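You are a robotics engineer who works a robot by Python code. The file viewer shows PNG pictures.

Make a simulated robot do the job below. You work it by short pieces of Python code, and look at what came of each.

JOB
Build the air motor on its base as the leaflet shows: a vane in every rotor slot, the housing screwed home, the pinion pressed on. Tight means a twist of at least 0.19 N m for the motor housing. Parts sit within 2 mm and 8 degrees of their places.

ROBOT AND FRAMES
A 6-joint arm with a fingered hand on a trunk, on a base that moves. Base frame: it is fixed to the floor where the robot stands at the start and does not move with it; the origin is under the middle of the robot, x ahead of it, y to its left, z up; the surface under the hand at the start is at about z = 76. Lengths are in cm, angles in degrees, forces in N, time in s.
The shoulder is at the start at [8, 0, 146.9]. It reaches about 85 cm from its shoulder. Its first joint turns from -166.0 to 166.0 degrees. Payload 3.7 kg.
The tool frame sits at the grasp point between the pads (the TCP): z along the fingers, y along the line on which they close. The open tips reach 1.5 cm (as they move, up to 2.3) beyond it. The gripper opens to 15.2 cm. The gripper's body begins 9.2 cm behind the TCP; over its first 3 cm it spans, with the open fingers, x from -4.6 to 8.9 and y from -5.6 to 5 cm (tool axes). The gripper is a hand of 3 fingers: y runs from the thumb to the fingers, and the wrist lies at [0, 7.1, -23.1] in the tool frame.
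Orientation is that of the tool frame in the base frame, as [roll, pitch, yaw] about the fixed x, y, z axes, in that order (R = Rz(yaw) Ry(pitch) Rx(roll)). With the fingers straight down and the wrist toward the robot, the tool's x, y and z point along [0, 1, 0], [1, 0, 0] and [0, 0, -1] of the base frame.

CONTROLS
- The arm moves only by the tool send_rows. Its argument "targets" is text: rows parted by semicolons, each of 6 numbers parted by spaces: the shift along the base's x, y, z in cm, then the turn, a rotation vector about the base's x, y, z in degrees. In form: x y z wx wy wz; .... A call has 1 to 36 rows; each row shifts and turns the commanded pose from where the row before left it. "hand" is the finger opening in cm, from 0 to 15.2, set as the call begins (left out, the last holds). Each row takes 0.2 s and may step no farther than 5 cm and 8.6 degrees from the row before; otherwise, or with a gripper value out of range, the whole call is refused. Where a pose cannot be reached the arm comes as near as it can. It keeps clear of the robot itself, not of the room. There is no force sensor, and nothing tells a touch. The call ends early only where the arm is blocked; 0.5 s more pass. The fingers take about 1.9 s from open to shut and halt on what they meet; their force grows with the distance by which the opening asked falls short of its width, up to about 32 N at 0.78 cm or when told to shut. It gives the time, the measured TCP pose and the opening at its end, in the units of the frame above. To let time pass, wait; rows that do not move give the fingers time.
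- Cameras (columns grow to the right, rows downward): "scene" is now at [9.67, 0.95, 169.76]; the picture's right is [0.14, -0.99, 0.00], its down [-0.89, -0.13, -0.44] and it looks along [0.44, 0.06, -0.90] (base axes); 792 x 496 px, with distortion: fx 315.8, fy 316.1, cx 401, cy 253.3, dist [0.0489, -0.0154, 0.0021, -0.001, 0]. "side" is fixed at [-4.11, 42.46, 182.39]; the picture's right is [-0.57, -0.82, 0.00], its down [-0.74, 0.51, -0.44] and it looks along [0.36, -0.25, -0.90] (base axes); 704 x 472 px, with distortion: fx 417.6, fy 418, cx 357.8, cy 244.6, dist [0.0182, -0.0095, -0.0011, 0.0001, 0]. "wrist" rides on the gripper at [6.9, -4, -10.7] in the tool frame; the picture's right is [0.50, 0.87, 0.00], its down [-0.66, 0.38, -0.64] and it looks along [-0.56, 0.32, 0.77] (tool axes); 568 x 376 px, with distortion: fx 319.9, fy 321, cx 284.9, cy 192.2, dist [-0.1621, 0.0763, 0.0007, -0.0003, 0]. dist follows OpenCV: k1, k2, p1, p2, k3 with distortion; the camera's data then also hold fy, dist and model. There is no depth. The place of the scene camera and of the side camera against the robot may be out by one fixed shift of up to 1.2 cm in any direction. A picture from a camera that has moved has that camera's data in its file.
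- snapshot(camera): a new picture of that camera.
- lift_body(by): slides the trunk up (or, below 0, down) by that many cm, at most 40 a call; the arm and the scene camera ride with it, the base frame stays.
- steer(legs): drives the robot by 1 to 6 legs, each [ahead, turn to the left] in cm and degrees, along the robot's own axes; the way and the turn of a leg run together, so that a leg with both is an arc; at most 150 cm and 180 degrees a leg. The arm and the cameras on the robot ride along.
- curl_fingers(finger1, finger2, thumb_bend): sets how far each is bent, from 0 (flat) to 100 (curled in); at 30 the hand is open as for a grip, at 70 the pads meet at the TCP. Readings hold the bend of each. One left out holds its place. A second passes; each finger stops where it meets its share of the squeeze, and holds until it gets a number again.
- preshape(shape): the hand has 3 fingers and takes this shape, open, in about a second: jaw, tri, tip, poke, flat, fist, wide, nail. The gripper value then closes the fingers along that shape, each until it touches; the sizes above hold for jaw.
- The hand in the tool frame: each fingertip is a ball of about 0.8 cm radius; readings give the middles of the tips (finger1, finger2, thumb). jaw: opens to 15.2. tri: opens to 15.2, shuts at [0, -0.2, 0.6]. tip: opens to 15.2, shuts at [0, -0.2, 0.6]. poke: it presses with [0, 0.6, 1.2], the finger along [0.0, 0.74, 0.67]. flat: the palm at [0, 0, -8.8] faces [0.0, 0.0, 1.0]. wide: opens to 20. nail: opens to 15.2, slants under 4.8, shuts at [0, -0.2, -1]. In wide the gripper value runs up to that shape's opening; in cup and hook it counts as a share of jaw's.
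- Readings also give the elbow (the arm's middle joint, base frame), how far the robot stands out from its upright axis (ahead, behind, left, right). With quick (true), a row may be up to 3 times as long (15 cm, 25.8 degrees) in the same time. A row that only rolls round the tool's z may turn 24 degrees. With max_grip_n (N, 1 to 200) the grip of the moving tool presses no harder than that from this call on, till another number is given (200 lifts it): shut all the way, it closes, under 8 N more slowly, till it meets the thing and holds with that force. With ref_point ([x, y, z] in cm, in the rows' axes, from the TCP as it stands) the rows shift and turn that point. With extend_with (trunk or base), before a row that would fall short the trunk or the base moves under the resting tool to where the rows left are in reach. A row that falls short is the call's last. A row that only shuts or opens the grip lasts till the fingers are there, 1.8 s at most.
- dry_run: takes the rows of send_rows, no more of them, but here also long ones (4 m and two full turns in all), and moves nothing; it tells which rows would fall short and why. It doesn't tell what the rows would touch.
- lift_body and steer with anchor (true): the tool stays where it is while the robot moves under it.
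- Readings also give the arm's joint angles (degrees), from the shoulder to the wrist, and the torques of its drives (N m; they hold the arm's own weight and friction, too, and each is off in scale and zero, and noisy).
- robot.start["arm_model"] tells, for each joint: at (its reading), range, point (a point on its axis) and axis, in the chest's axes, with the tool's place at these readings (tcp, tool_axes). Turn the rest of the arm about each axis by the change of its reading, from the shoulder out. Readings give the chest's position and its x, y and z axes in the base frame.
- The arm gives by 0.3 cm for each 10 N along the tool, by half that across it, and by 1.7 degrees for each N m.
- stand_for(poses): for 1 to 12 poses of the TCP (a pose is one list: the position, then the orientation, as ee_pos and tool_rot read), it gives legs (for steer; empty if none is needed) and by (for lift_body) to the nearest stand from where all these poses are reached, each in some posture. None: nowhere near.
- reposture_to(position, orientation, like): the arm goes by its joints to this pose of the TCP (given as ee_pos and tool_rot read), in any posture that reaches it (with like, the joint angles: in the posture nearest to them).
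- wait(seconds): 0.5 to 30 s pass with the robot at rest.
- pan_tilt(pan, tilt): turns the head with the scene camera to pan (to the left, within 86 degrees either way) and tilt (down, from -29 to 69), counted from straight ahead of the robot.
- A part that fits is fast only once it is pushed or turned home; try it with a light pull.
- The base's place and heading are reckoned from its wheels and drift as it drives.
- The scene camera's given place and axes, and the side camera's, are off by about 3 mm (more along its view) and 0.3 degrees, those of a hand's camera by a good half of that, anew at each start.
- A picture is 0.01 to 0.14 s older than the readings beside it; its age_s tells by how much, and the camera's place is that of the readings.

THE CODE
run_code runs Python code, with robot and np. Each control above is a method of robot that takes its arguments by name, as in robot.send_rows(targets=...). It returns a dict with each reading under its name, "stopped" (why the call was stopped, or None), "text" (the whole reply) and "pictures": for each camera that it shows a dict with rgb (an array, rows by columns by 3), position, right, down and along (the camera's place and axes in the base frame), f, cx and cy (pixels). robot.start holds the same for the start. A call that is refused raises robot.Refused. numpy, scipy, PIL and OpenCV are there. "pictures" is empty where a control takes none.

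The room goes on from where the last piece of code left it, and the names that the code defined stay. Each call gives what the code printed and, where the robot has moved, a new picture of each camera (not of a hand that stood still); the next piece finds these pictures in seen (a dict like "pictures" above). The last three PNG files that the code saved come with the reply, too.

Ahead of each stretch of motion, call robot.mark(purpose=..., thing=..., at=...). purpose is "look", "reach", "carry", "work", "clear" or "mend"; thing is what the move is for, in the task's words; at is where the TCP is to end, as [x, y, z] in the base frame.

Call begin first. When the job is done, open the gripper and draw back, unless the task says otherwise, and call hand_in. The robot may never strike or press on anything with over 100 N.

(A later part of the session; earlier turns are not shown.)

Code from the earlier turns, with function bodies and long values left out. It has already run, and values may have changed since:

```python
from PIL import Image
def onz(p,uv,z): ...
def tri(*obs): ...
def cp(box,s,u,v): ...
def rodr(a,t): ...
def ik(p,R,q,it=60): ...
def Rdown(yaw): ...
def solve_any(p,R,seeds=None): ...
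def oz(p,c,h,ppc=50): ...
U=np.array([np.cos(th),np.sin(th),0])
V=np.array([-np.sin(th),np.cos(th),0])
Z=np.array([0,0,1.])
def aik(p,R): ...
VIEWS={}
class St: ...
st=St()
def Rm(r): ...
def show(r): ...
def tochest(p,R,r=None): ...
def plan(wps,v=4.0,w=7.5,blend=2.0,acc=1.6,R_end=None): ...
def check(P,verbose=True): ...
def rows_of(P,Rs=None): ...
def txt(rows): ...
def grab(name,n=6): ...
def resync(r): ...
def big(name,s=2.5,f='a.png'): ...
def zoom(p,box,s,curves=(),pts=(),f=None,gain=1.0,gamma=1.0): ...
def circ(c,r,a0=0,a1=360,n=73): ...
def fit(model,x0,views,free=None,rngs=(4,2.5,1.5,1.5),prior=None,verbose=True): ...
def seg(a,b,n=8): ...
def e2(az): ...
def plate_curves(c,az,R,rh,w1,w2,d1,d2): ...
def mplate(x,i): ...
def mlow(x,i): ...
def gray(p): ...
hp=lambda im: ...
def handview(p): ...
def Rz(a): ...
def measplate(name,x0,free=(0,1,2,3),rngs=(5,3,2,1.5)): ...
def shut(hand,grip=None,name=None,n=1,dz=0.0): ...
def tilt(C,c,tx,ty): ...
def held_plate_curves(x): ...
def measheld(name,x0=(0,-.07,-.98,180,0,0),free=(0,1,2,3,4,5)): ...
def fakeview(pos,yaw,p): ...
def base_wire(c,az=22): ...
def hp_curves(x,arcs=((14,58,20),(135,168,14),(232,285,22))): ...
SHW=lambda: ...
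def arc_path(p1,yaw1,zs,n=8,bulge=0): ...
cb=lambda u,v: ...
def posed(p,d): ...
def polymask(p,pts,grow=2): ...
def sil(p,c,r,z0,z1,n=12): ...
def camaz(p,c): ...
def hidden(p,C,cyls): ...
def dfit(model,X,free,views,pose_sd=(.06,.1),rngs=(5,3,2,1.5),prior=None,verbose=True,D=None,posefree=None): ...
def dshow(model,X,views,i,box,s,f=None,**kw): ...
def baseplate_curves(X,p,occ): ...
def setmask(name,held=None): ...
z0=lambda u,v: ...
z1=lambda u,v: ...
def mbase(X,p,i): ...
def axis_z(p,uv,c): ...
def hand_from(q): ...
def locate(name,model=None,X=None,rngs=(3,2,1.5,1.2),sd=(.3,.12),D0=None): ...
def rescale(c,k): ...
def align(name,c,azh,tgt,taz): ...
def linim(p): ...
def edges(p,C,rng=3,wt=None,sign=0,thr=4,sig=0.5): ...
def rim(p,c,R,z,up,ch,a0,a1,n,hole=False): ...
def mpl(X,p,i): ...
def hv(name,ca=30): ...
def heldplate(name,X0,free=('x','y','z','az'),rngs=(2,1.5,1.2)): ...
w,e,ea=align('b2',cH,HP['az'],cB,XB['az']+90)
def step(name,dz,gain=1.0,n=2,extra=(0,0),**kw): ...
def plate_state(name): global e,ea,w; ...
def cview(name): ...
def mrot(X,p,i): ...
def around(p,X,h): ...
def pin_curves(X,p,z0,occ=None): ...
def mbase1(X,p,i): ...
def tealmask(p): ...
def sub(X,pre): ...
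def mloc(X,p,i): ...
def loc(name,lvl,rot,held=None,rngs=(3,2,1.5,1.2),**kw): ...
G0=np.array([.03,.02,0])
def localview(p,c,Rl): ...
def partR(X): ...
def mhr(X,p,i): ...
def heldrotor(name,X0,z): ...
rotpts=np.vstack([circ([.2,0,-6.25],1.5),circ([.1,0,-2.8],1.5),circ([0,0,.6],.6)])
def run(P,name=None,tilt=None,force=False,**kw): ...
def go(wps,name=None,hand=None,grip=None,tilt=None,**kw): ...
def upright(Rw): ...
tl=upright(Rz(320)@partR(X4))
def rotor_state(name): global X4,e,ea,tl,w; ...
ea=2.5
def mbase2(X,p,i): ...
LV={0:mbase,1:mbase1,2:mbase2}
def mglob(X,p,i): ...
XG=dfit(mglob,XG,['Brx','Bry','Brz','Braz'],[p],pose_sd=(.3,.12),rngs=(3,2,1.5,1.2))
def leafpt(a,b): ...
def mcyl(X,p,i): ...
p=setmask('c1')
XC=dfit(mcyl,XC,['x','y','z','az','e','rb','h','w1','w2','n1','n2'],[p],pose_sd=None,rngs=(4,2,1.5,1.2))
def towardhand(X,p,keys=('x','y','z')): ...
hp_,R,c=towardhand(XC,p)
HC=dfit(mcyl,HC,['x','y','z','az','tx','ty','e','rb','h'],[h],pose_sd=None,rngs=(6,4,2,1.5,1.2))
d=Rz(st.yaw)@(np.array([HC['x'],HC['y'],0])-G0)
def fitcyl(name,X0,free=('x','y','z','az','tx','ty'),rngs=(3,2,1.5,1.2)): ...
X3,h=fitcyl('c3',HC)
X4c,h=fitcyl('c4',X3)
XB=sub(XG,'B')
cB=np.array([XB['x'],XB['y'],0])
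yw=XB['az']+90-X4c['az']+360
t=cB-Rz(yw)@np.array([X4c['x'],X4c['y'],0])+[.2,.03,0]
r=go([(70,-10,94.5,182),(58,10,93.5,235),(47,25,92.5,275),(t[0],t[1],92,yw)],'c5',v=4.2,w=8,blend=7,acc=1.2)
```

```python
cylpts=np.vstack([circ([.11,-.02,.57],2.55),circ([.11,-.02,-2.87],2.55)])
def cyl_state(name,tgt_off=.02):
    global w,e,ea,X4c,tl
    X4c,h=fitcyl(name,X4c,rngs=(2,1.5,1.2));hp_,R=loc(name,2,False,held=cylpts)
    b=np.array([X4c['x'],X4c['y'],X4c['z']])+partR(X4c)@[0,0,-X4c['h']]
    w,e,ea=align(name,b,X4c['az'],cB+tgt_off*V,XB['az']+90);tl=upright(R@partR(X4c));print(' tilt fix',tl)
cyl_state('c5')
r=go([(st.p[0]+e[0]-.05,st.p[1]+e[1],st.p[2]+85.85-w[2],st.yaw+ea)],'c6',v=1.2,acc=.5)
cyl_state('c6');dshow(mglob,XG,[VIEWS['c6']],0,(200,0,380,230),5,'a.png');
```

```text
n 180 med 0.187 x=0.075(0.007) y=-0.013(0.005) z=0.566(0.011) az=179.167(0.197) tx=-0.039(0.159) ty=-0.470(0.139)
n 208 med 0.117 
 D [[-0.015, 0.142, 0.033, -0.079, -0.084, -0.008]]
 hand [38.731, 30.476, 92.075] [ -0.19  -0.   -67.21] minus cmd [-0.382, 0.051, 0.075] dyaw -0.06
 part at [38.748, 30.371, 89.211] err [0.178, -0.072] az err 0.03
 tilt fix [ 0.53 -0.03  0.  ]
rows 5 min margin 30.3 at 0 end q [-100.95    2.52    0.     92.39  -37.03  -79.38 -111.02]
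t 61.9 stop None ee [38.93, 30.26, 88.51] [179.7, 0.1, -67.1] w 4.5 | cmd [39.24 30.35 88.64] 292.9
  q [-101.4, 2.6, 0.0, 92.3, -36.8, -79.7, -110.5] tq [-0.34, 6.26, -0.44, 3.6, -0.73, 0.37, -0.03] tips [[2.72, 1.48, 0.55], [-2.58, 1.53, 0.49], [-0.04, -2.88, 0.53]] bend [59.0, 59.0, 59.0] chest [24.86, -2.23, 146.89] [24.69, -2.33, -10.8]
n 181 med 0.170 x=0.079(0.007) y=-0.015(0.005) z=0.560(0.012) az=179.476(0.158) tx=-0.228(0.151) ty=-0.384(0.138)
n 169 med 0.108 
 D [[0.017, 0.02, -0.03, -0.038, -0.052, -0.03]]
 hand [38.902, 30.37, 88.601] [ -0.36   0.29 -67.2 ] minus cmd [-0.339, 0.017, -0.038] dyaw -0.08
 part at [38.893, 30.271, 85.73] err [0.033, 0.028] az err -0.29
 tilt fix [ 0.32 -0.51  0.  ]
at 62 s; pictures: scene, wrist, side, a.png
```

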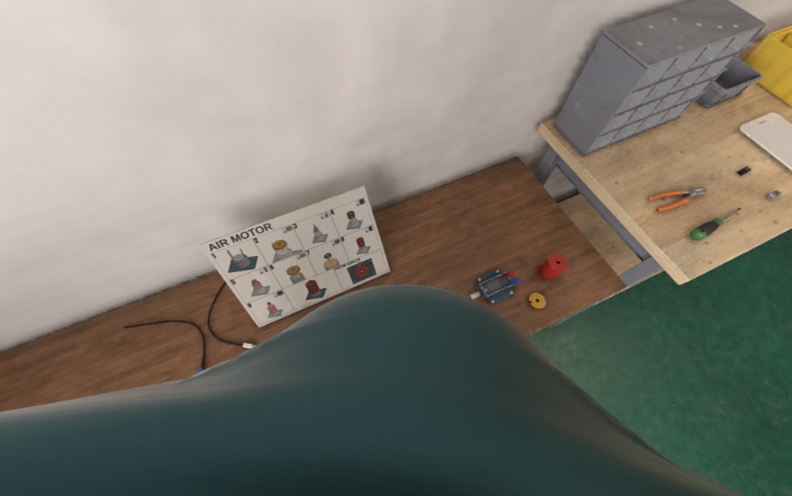

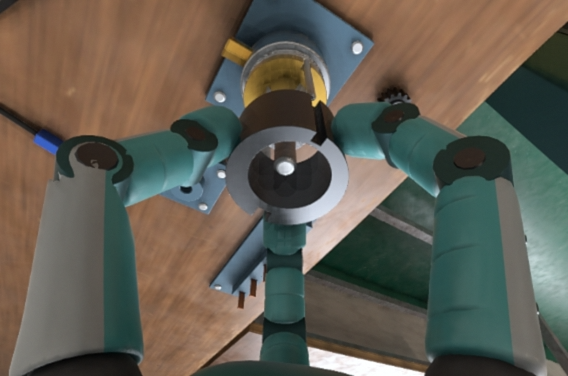

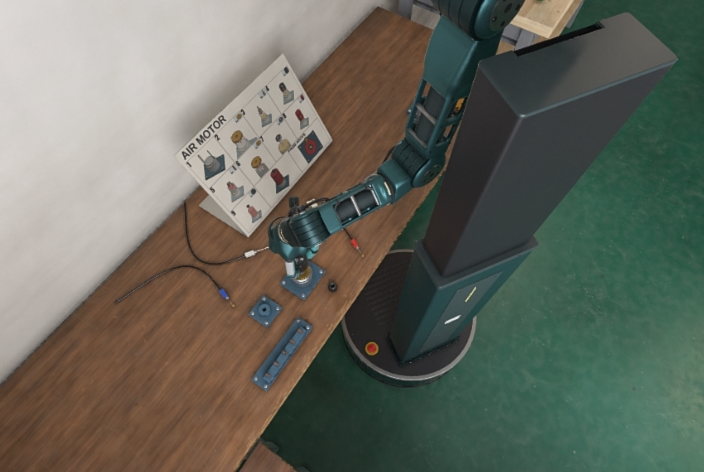

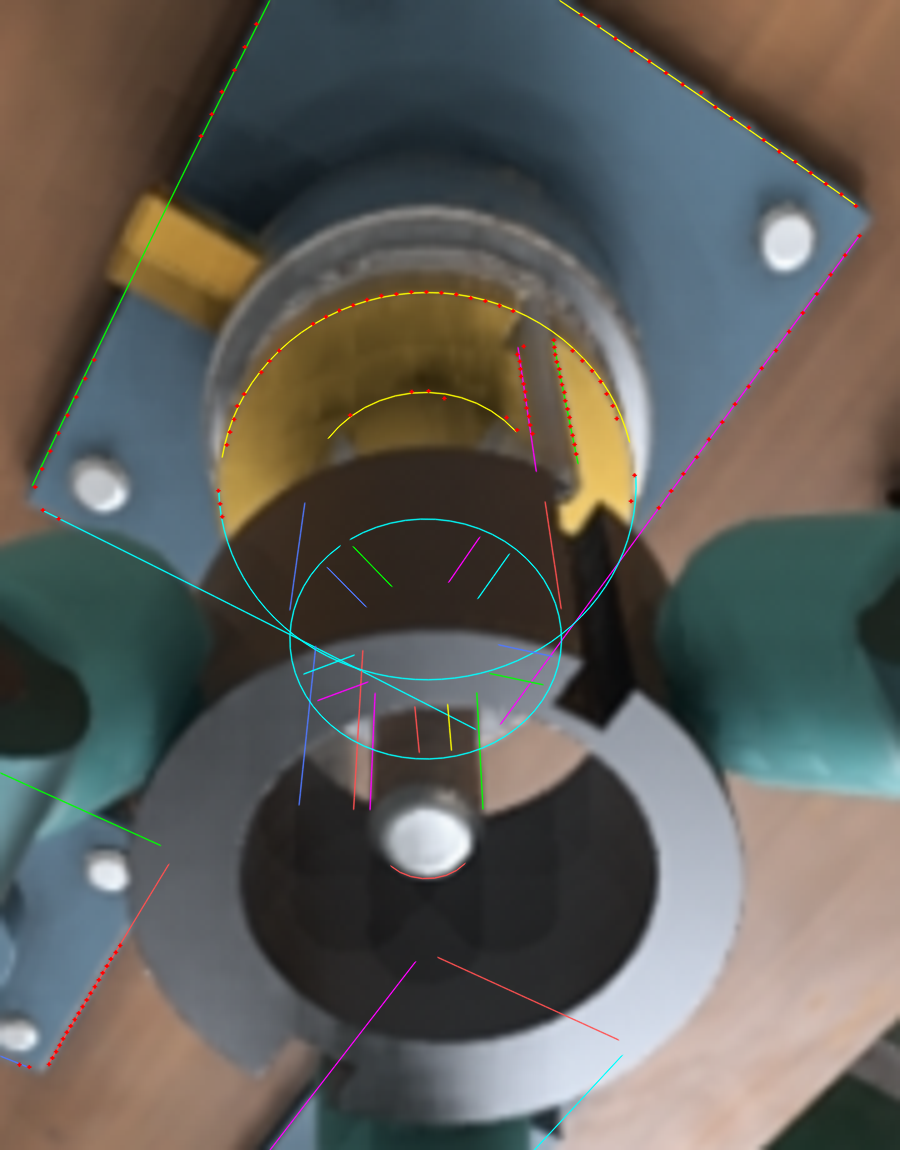

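```python
def tstep(name,dz,tl_,lever,n=4,gain=1.,**kw):
    sh=-np.cross(np.radians(tl_),np.array([0,0,lever]));return step(name,dz,gain=gain,n=n,extra=sh[:2],tilt=st.tilt+tl_,**kw)
tstep('c7',-.75,tl*.8,-2.86,n=5);cyl_state('c7');zoom(VIEWS['c7'],(215,50,355,230),6,f='a.png',gamma=.75);
```

```text
rows 5 min margin 35.8 at 0 end q [-100.98    2.68    0.     90.57  -37.31  -78.25 -109.74]
t 63.4 stop None ee [39.13, 30.36, 87.88] [-179.8, 0.0, -67.2] w 4.5 | cmd [39.25 30.37 87.89] 292.6
  q [-101.6, 2.8, 0.0, 90.4, -37.5, -78.5, -109.4] tq [-0.05, 6.7, -0.47, 3.69, -0.81, 0.48, -0.02] tips [[2.72, 1.48, 0.55], [-2.58, 1.53, 0.49], [-0.04, -2.88, 0.53]] bend [58.0, 59.0, 59.0] chest [24.84, -2.24, 146.89] [24.69, -2.33, -10.8]
n 180 med 0.153 x=0.076(0.007) y=-0.016(0.005) z=0.552(0.011) az=179.303(0.165) tx=-0.385(0.146) ty=-0.395(0.135)
n 158 med 0.086 
 D [[0.017, 0.029, -0.054, 0.047, 0.006, 0.027]]
 hand [38.977, 30.42, 87.925] [  0.09   0.04 -67.2 ] minus cmd [-0.277, 0.051, 0.036] dyaw 0.21
 part at [38.983, 30.317, 85.047] err [-0.058, -0.017] az err -0.12
 tilt fix [ 0.44 -0.13  0.  ]
at 63 s; pictures: scene, wrist, side, a.png
```

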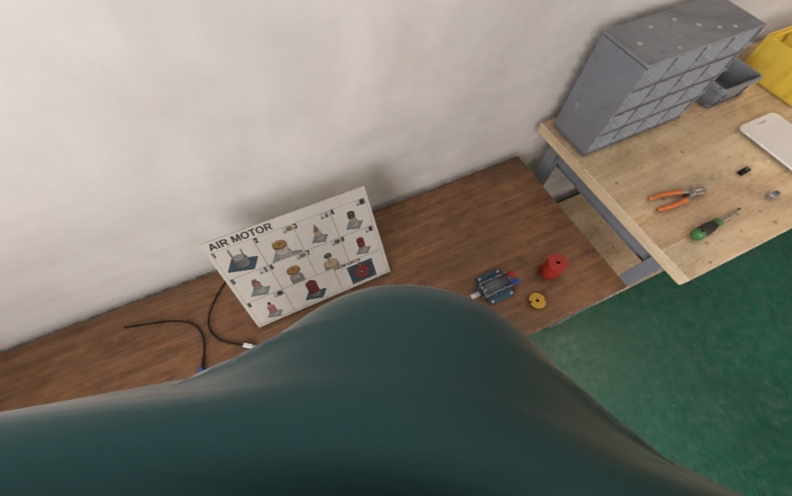

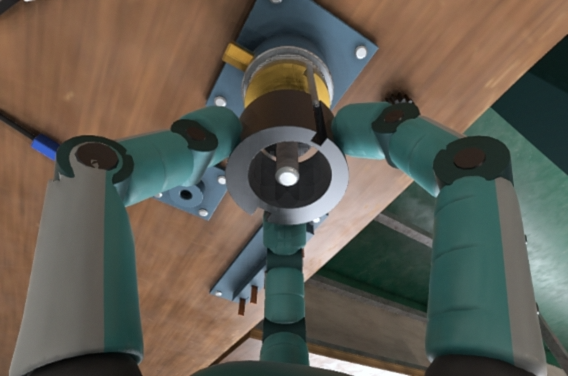

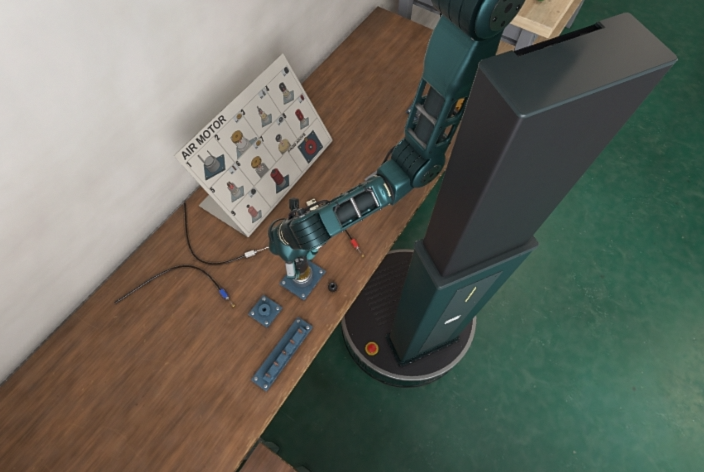

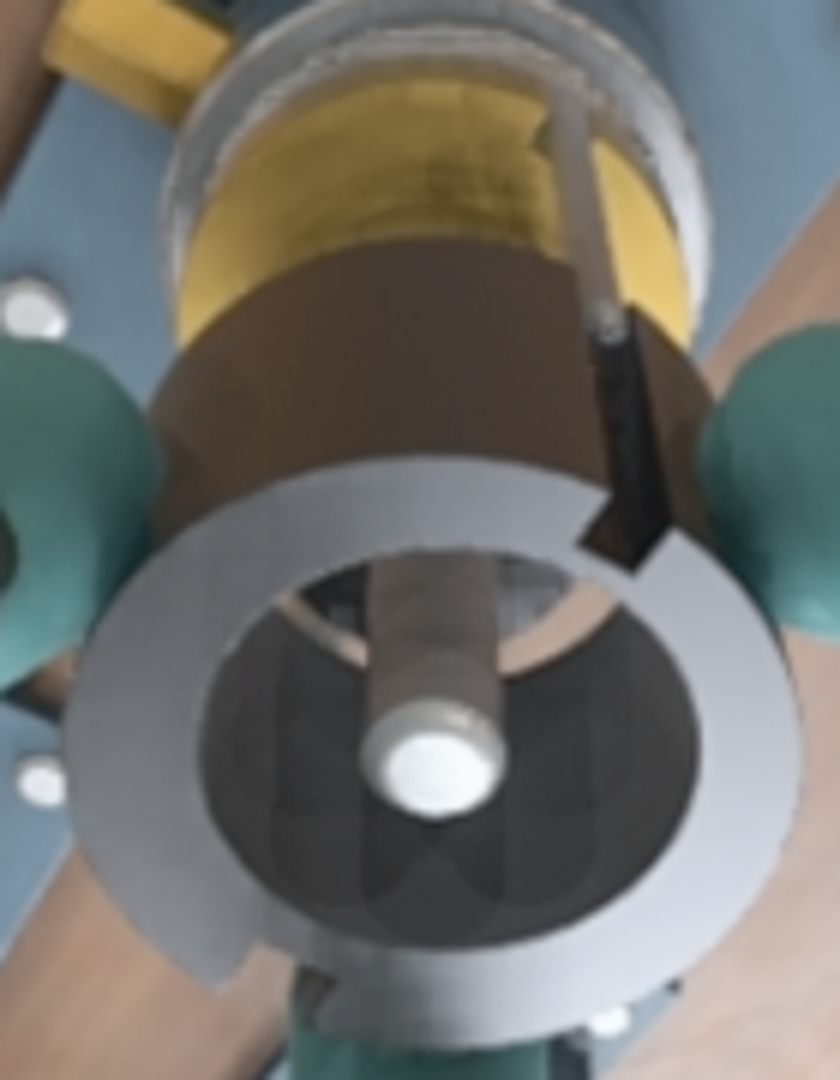

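```python
e=e+[0,.015];step('c8',-.7,gain=.85,n=5);cyl_state('c8');zoom(VIEWS['c8'],(215,50,355,230),6,f='a.png',gamma=.75);
```

```text
rows 5 min margin 37.0 at 0 end q [-101.05    2.82    0.     88.87  -37.54  -77.12 -108.63]
t 64.9 stop None ee [39.21, 30.36, 87.22] [-179.8, 0.0, -67.7] w 4.5 | cmd [39.2  30.37 87.19] 292.5
  q [-101.7, 3.0, 0.0, 88.7, -37.9, -77.6, -107.9] tq [-0.25, 6.62, -0.45, 3.5, -0.73, 0.34, -0.05] tips [[2.72, 1.48, 0.55], [-2.58, 1.53, 0.49], [-0.04, -2.88, 0.53]] bend [59.0, 59.0, 59.0] chest [24.86, -2.24, 146.89] [24.69, -2.33, -10.8]
n 179 med 0.178 x=0.076(0.007) y=-0.015(0.005) z=0.554(0.012) az=179.311(0.173) tx=-0.336(0.153) ty=-0.412(0.144)
n 160 med 0.091 
 D [[-0.058, -0.066, 0.043, -0.041, 0.041, -0.012]]
 hand [38.942, 30.379, 87.217] [  0.18  -0.03 -67.67] minus cmd [-0.263, 0.012, 0.028] dyaw -0.16
 part at [38.956, 30.274, 84.341] err [-0.03, 0.025] az err 0.34
 tilt fix [ 0.47  0.02 -0.  ]
at 65 s; pictures: scene, wrist, side, a.png
```

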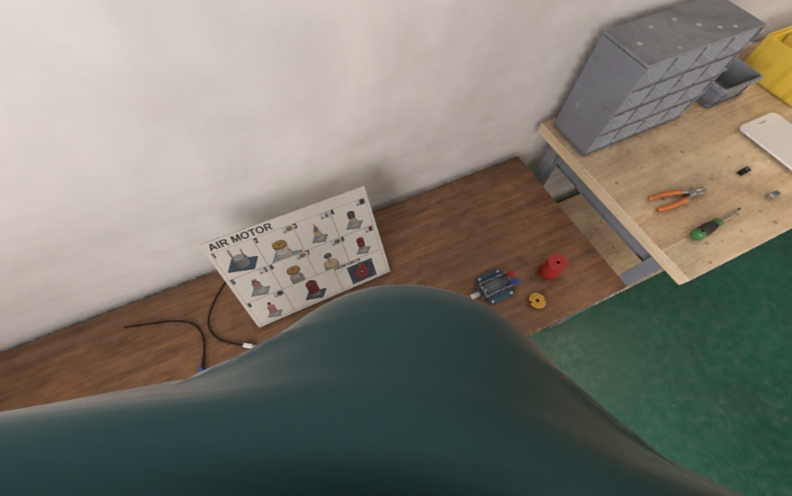

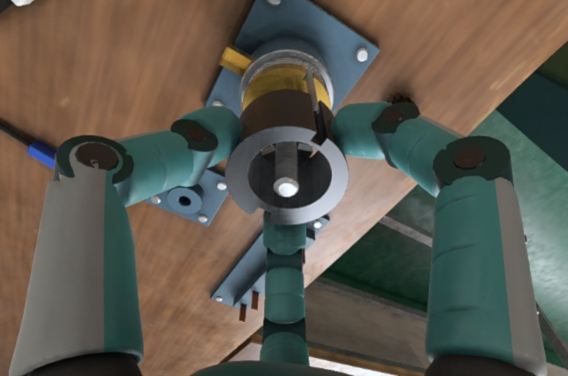

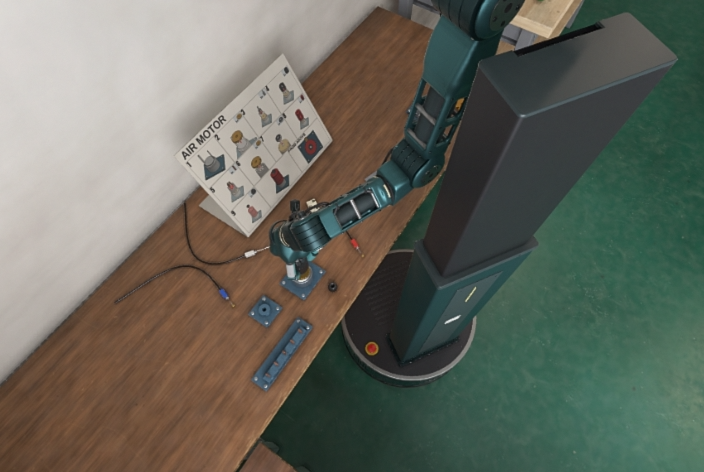

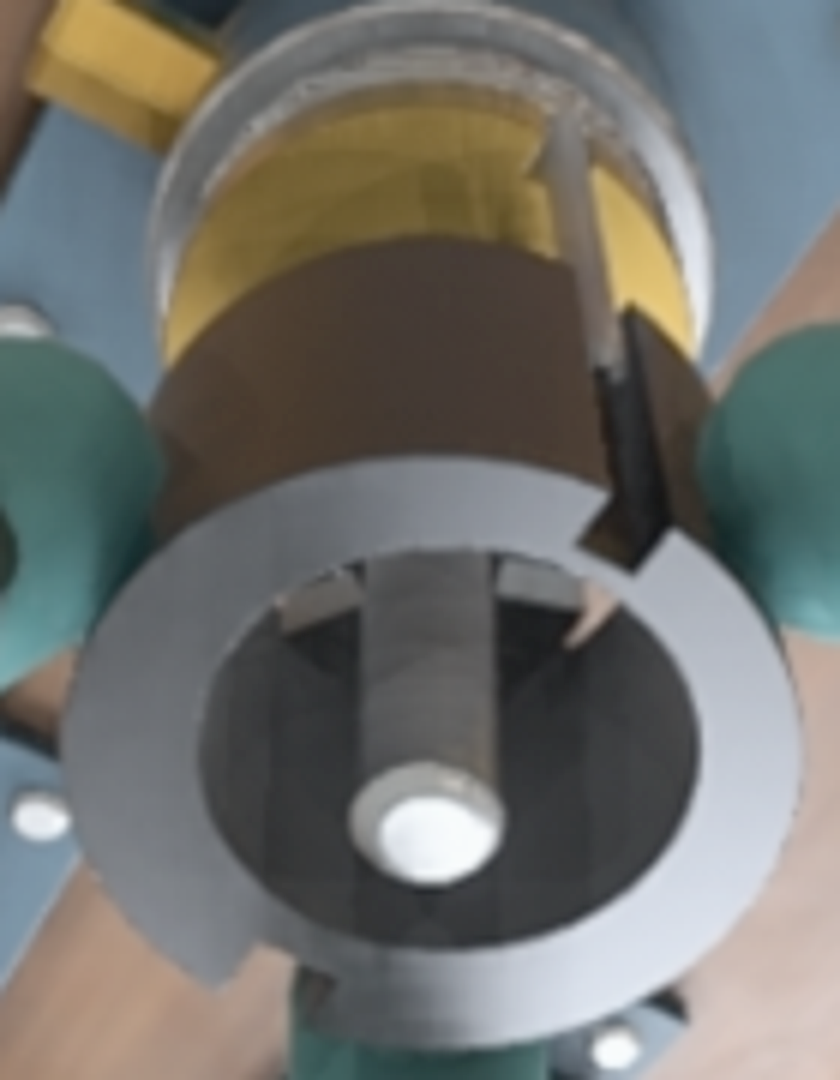

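```python
r=go([(st.p[0]-.02,st.p[1]+.01,st.p[2]-3.0,st.yaw+.15)],'c9',v=.5,acc=.25)
cyl_state('c9');big('c9')
```

```text
rows 8 min margin 38.2 at 0 end q [-101.1     3.66    0.     81.25  -38.7   -71.73 -104.37]
t 67.0 stop None ee [39.1, 30.43, 84.18] [-179.8, 0.0, -67.7] w 4.48 | cmd [39.18 30.38 84.19] 292.6
  q [-101.7, 3.8, 0.0, 81.3, -39.0, -72.4, -103.7] tq [-0.16, 6.45, -0.5, 3.25, -0.82, 0.33, -0.02] tips [[2.72, 1.48, 0.55], [-2.58, 1.53, 0.49], [-0.04, -2.88, 0.53]] bend [59.0, 59.0, 59.0] chest [24.84, -2.25, 146.89] [24.69, -2.33, -10.8]
n 159 med 0.158 x=0.075(0.007) y=-0.024(0.005) z=0.553(0.012) az=179.297(0.200) tx=-0.158(0.162) ty=-0.514(0.165)
n 129 med 0.063 
 D [[0.128, 0.002, 0.142, 0.096, 0.052, -0.051]]
 hand [38.961, 30.341, 84.271] [  0.22   0.03 -67.66] minus cmd [-0.224, -0.036, 0.082] dyaw -0.31
 part at [38.98, 30.237, 81.395] err [-0.054, 0.063] az err 0.35
 tilt fix [ 0.42  0.24 -0.  ]
at 67 s; pictures: scene, wrist, side, a.png
```

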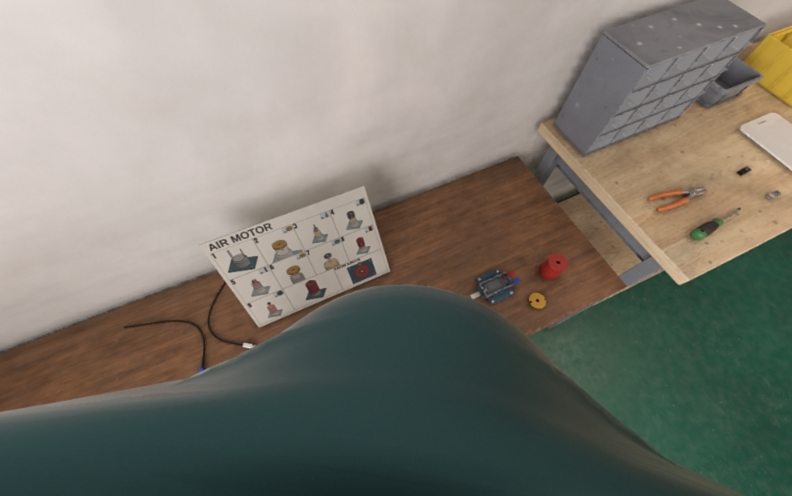

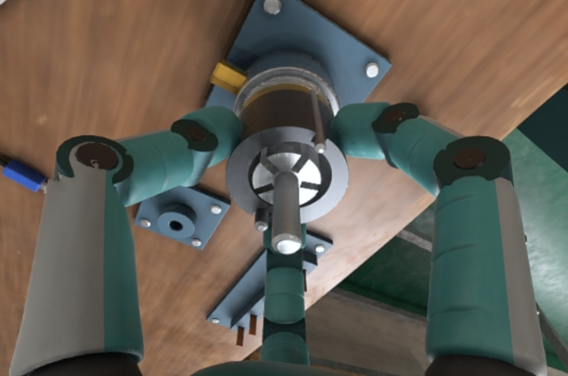

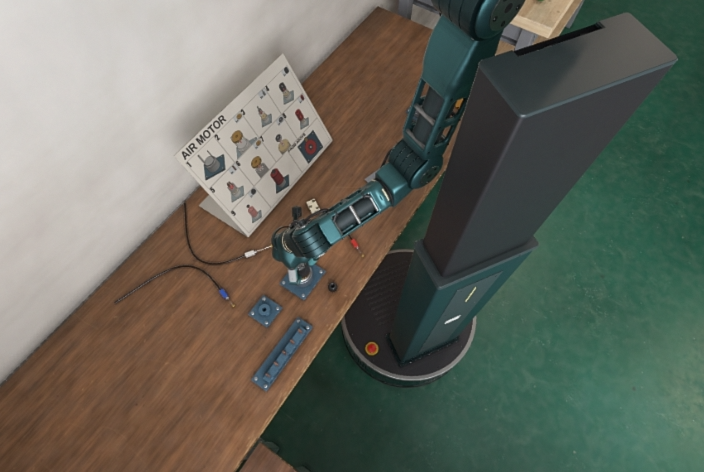

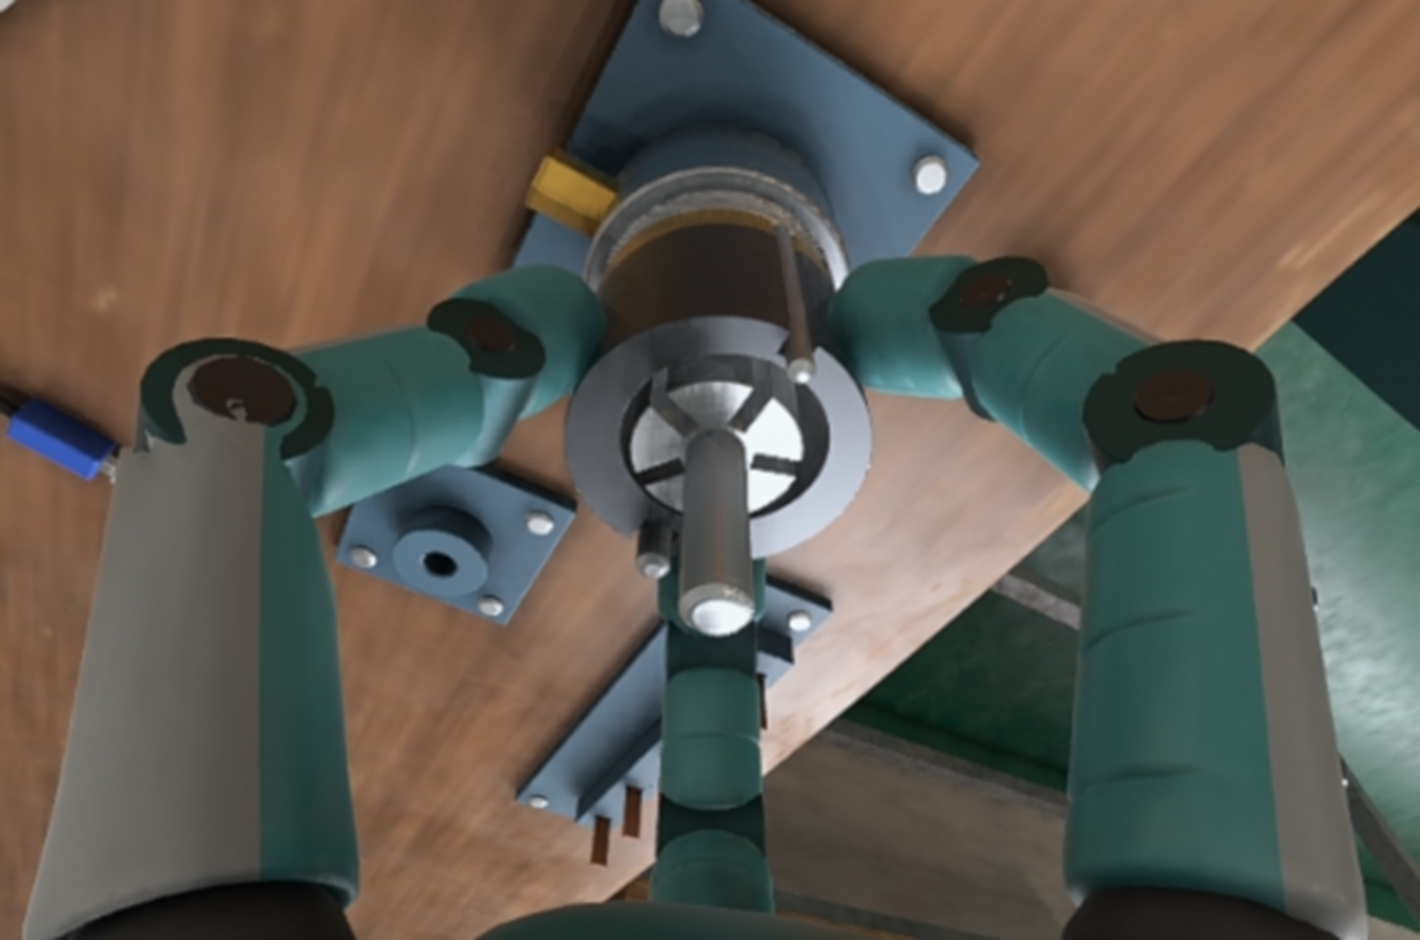

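```python
r=run(np.array([[st.p[0]-.02,st.p[1]+.02,st.p[2]-.15,st.yaw]]),'c10')
robot.mark(purpose='clear',thing='cylinder',at=[39.1,30.4,90.5])
P=np.vstack([[[st.p[0],st.p[1],st.p[2],st.yaw]]*2,plan([(st.p[0],st.p[1],90.5,st.yaw)],v=2.2,acc=.9)])
r=run(P,'c11',hand=7.0,tilt=[0,0,0]);big('c11')
ims=[zoom(VIEWS['r1'],(215,205,395,310),6,gamma=.8),zoom(VIEWS['b5'],(200,280,290,365),7.4,gamma=.8)[:630,:],]
Image.fromarray(ims[0]).save('b.png');Image.fromarray(ims[1]).save('c.png')
```

```text
rows 1 min margin 43.6 at 0 end q [-101.11    3.77    0.     80.78  -38.77  -71.45 -104.13]
t 67.7 stop None ee [39.11, 30.44, 84.14] [-179.7, 0.1, -67.7] w 4.49 | cmd [39.16 30.4  84.04] 292.6
  q [-101.7, 3.9, 0.0, 81.0, -39.1, -72.3, -103.5] tq [-0.18, 5.72, -0.47, 2.52, -0.42, 0.34, 0.0] tips [[2.72, 1.48, 0.55], [-2.58, 1.53, 0.49], [-0.04, -2.88, 0.53]] bend [59.0, 59.0, 59.0] chest [25.05, -2.4, 146.8] [24.69, -2.33, -10.8]
rows 8 min margin 31.8 at 7 end q [-101.49    2.86    0.     96.18  -36.83  -83.18 -112.92]
t 69.7 stop None ee [39.19, 30.31, 90.51] [179.8, 0.2, -67.3] w 6.96 | cmd [39.16 30.4  90.5 ] 292.6
  q [-101.2, 2.6, 0.0, 96.4, -36.5, -82.7, -113.1] tq [0.02, 6.3, -0.44, 2.83, -0.49, 0.28, -0.06] tips [[3.66, 2.07, 0.62], [-3.71, 2.27, 0.55], [0.01, -4.3, 0.61]] bend [52.0, 52.0, 52.0] chest [24.98, -2.35, 146.85] [24.69, -2.33, -10.8]
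at 70 s; pictures: scene, wrist, side, a.png, b.png, c.png
```

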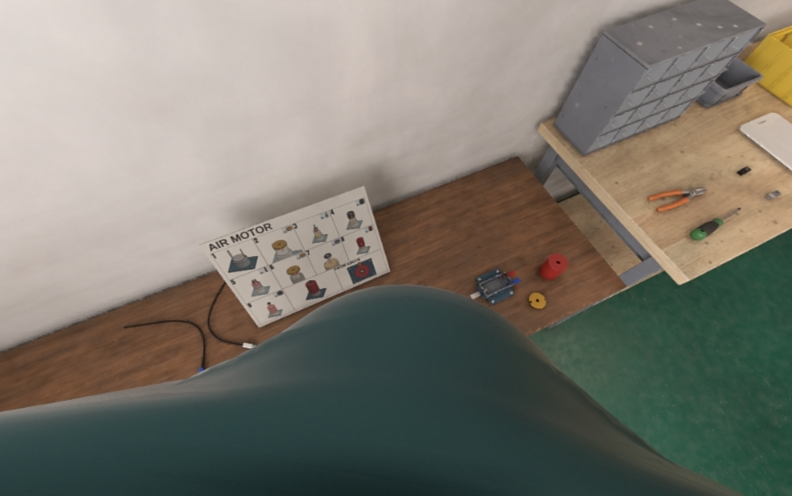

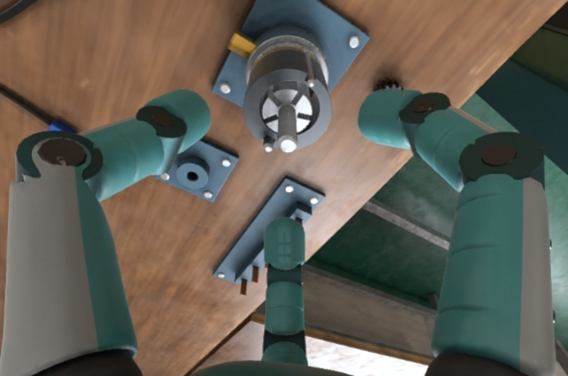

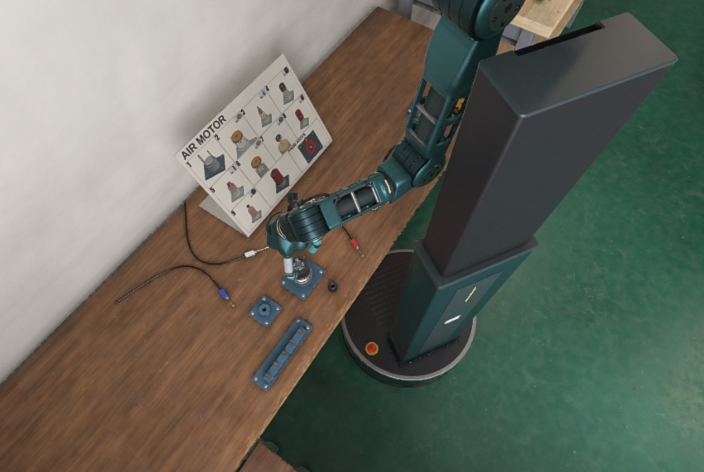

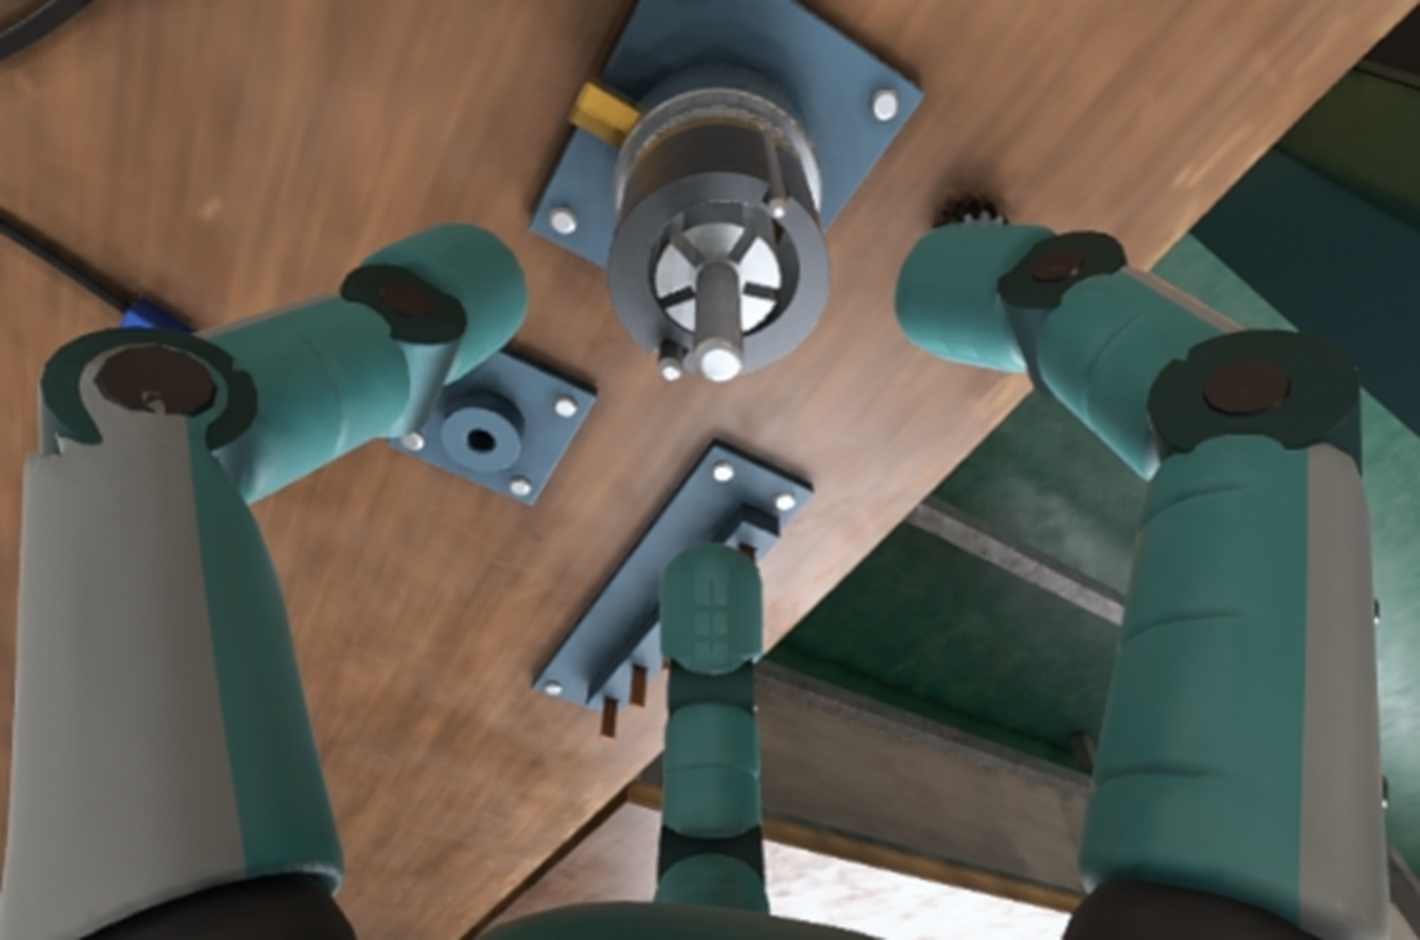

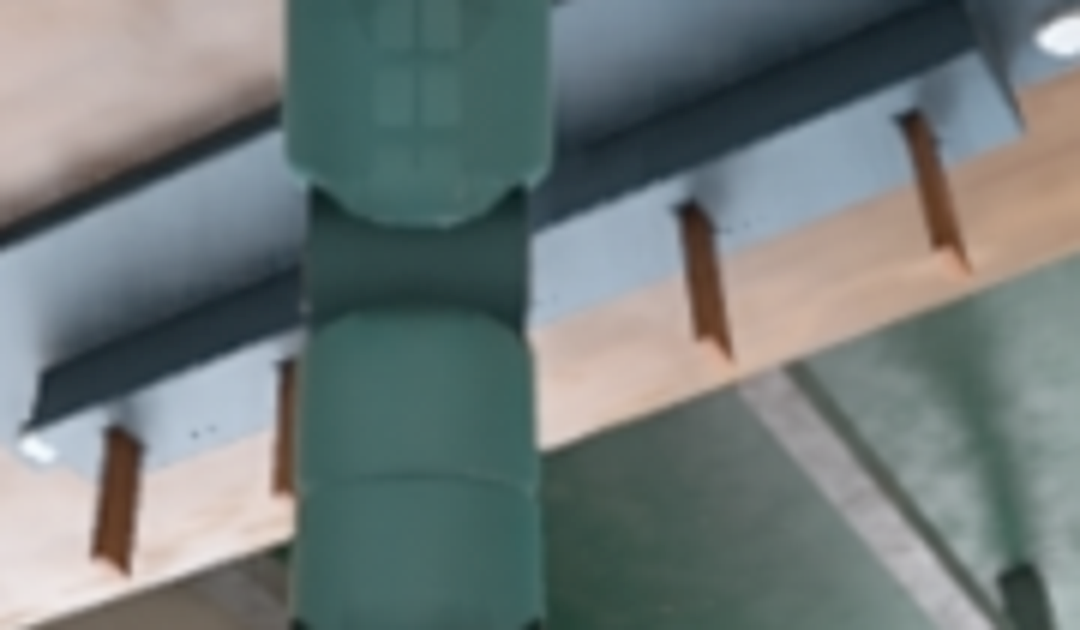

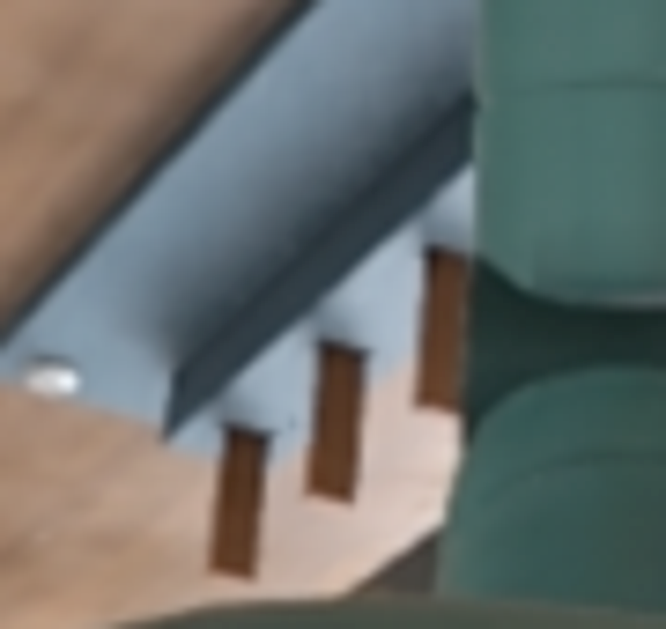

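```python
def box_sil(p,c,Rl,hw,ht,z0,z1,top=True,bottom=False,n=12,K=dict(thr=3)):
    """silhouette of a box (half width hw along local x, half thickness ht), local z from z0 to z1"""
    o=Rl.T@(np.array(p['position'])-c);cs=np.array([[hw,ht],[-hw,ht],[-hw,-ht],[hw,-ht]]);d=-o[:2]/np.linalg.norm(o[:2])
    ang=np.arctan2(d[0]*(cs-o[:2])[:,1]-d[1]*(cs-o[:2])[:,0],(cs-o[:2])@d);out=[]
    for k in(ang.argmin(),ang.argmax()): out.append((seg([*cs[k],z0],[*cs[k],z1-.15],n),K))
    return [(C@Rl.T+c,k) for C,k in out]
def mvanes(X,p,i):
    o=[];u,v=e2(22.0);Rl=Rz(22.0)
    for k in range(5):
        c=u*X['u']+v*(X['v']+k*X['dv']);o+=box_sil(p,c,Rl,X['w']/2,X['t']/2,78.0,X['z'])
        s=-np.sign((np.array(p['position'])-c)@v);su=-np.sign((np.array(p['position'])-c)@u)
        o.append((seg(c+s*v*X['t']/2+u*X['w']*.3+Z*X['z'],c+s*v*X['t']/2-u*X['w']*.3+Z*X['z'],4),dict(thr=3,w=.7)))
    return o
for n,uvs in(('r1',[cp((215,205),6,952,260),cp((215,205),6,713,348),cp((215,205),6,112,566)]),):
    for uv in uvs: X=onz(VIEWS[n]['q'],uv,79.6);print(X@U,X@V)
print(tri((VIEWS['r1']['q'],cp((215,205),6,112,566)),(VIEWS['b5']['q'],cp((200,280),7.4,232,572))))
```

```text
38.13949909250022 26.184337323007092
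38.198466032834766 29.437446510798996
38.17514578587714 39.1738965832703
(array([21.1 , 50.49, 79.81]), array([0.03, 0.03]))
at 70 s; pictures: none, as the robot has not moved
```

```python
def mbase3(X,p,i):
    u,v=e2(X['az']);c=np.array([X['x'],X['y'],0]);ca=np.round(camaz(p,c)/5)*5;zc=X['cz']
    p1_=c+v*X['d1'];p2_=c-v*X['d2'];inl=c+u*3.8;pins=[(*p1_[:2],.42,zc-.1,85.6),(*p2_[:2],.32,zc-.1,85.6)];sh=[(c[0],c[1],.62,zc+.05,88.2)]
    occ=[(c[0],c[1],3.0,76,80),(c[0],c[1],2.65,76,zc+.1),(inl[0],inl[1],1.3,77,79.2)]+pins+sh
    o=baseplate_curves(X,p,occ)
    Y=dict(HC,x=X['x']+X['cx'],y=X['y']+X['cy'],z=zc,az=X['az']+90,az0=112,tx=0,ty=0)
    o+=[(C,dict(k,occ=pins+sh)) for C,k in mcyl(Y,dict(p,ca=ca,low=False),i)[:3]]
    o+=[(C,dict(k,occ=pins+sh)) for C,k in rotor_top(X,p)]
    return o
def rotor_top(X,p):
    c=np.array([X['x']+X['rx'],X['y']+X['ry'],X['rz']]);o=[];R=X['rR'];ca=np.round(camaz(p,c)/5)*5
    o+=[(C,dict(thr=2.5,own=1)) for C in sil(p,c,.497,c[2]+1.0,c[2]+3.0,14)]
    for k in range(5):
        u,v=e2(X['raz']+72*k)
        o.append((circ(c,R-.025,X['raz']+72*k+12,X['raz']+72*k+60,10),dict(thr=5)))
        if k in X.get('full',()): continue
        for s in(1,-1): o.append((seg(c+u*.72+s*v*X['rw']/2,c+u*(R-.12)+s*v*X['rw']/2,5),dict(thr=6,wt=(.33,.33,.33))))
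    return o
def mbase3(X,p,i):
    u,v=e2(X['az']);c=np.array([X['x'],X['y'],0]);ca=np.round(camaz(p,c)/5)*5;zc=X['cz']
    p1_=c+v*X['d1'];p2_=c-v*X['d2'];inl=c+u*3.8;pins=[(*p1_[:2],.42,zc-.1,85.6),(*p2_[:2],.32,zc-.1,85.6)];sh=[(c[0],c[1],.62,zc+.05,88.2)]
    occ=[(c[0],c[1],3.0,76,80),(c[0],c[1],2.65,76,zc+.1),(inl[0],inl[1],1.3,77,79.2)]+pins+sh
    o=baseplate_curves(X,p,occ)
    Y=dict(HC,x=X['x']+X['cx'],y=X['y']+X['cy'],z=zc,az=X['az']+90,az0=112,tx=0,ty=0)
    o+=[(C,dict(k,occ=pins+sh)) for C,k in mcyl(Y,dict(p,ca=ca,low=False),i)[:3]]
    for C,k in rotor_top(X,p):
        own=k.pop('own',0);o.append((C,dict(k,occ=None if own else pins+sh)))
    return o
LV[3]=mbase3
XG.update(Bcx=0,Bcy=0,Bcz=84.72,BrR=1.41,Brw=.345,Brz=84.68,Bry=.03)
p=setmask('c11');p['lvl']=3;p['rot']=False
XG=dfit(mglob,XG,['Bcx','Bcy','Bcz','Brx','Bry','Brz','Braz','Brw'],[p],pose_sd=(.3,.12),rngs=(3,2,1.5,1.2));loc('c11',3,False)
dshow(mglob,XG,[p],0,(225,50,350,170),9,'a.png')
for n in('r4',): loc(n,1,False,held=rotpts)
vv=[cview(n) for n in('r0','r1','r9','b5','b6','c11','r4')]
XV=dict(u=38.5,v=26.15,dv=3.2,w=.72,t=.22,z=79.8)
XV=dfit(mvanes,XV,list(XV),vv,pose_sd=(.02,.03),rngs=(3,2,1.5,1.2))
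dshow(mvanes,XV,vv,2,(115,185,245,270),9,'b.png');dshow(mvanes,XV,vv,1,(215,205,395,310),7,'c.png');
```

```text
n 383 med 0.108 Bcx=0.026(0.021) Bcy=-0.004(0.017) Bcz=84.847(0.039) Brx=-0.034(0.029) Bry=0.053(0.023) Brz=84.669(0.065) Braz=3.468(0.327) Brw=0.355(0.012)
 D [[-0.126, 0.032, 0.005, 0.091, 0.053, -0.011]]
n 384 med 0.108 
 D [[-0.126, 0.032, 0.005, 0.091, 0.053, -0.011]]
 hand [39.008, 30.381, 90.487] [ -0.18   0.32 -67.2 ] minus cmd [-0.157, -0.016, -0.013] dyaw 0.16
n 187 med 0.107 
 D [[0.011, -0.001, -0.053, -0.09, -0.001, 0.064]]
 hand [36.337, 43.36, 86.984] [ -0.46   0.04 -39.8 ] minus cmd [-0.12, 0.029, -0.057] dyaw 0.20
n 602 med 0.086 u=38.487(0.026) v=26.105(0.018) dv=3.204(0.006) w=0.720(0.011) t=0.242(0.009) z=79.789(0.031)
 D [[0.002, -0.004, -0.001, -0.003, -0.002, 0.004], [0.0, -0.004, 0.001, -0.001, 0.001, 0.002], [-0.011, 0.003, 0.007, 0.006, 0.017, 0.012], [0.003, -0.002, -0.009, -0.008, -0.009, 0.002], [0.001, 0.001, -0.001, -0.0, -0.002, -0.002], [-0.002, 0.001, 0.002, 0.003, 0.004, 0.004], [0.007, 0.005, 0.001, 0.003, -0.005, -0.007]]
at 70 s; pictures: a.png, b.png, c.png
```

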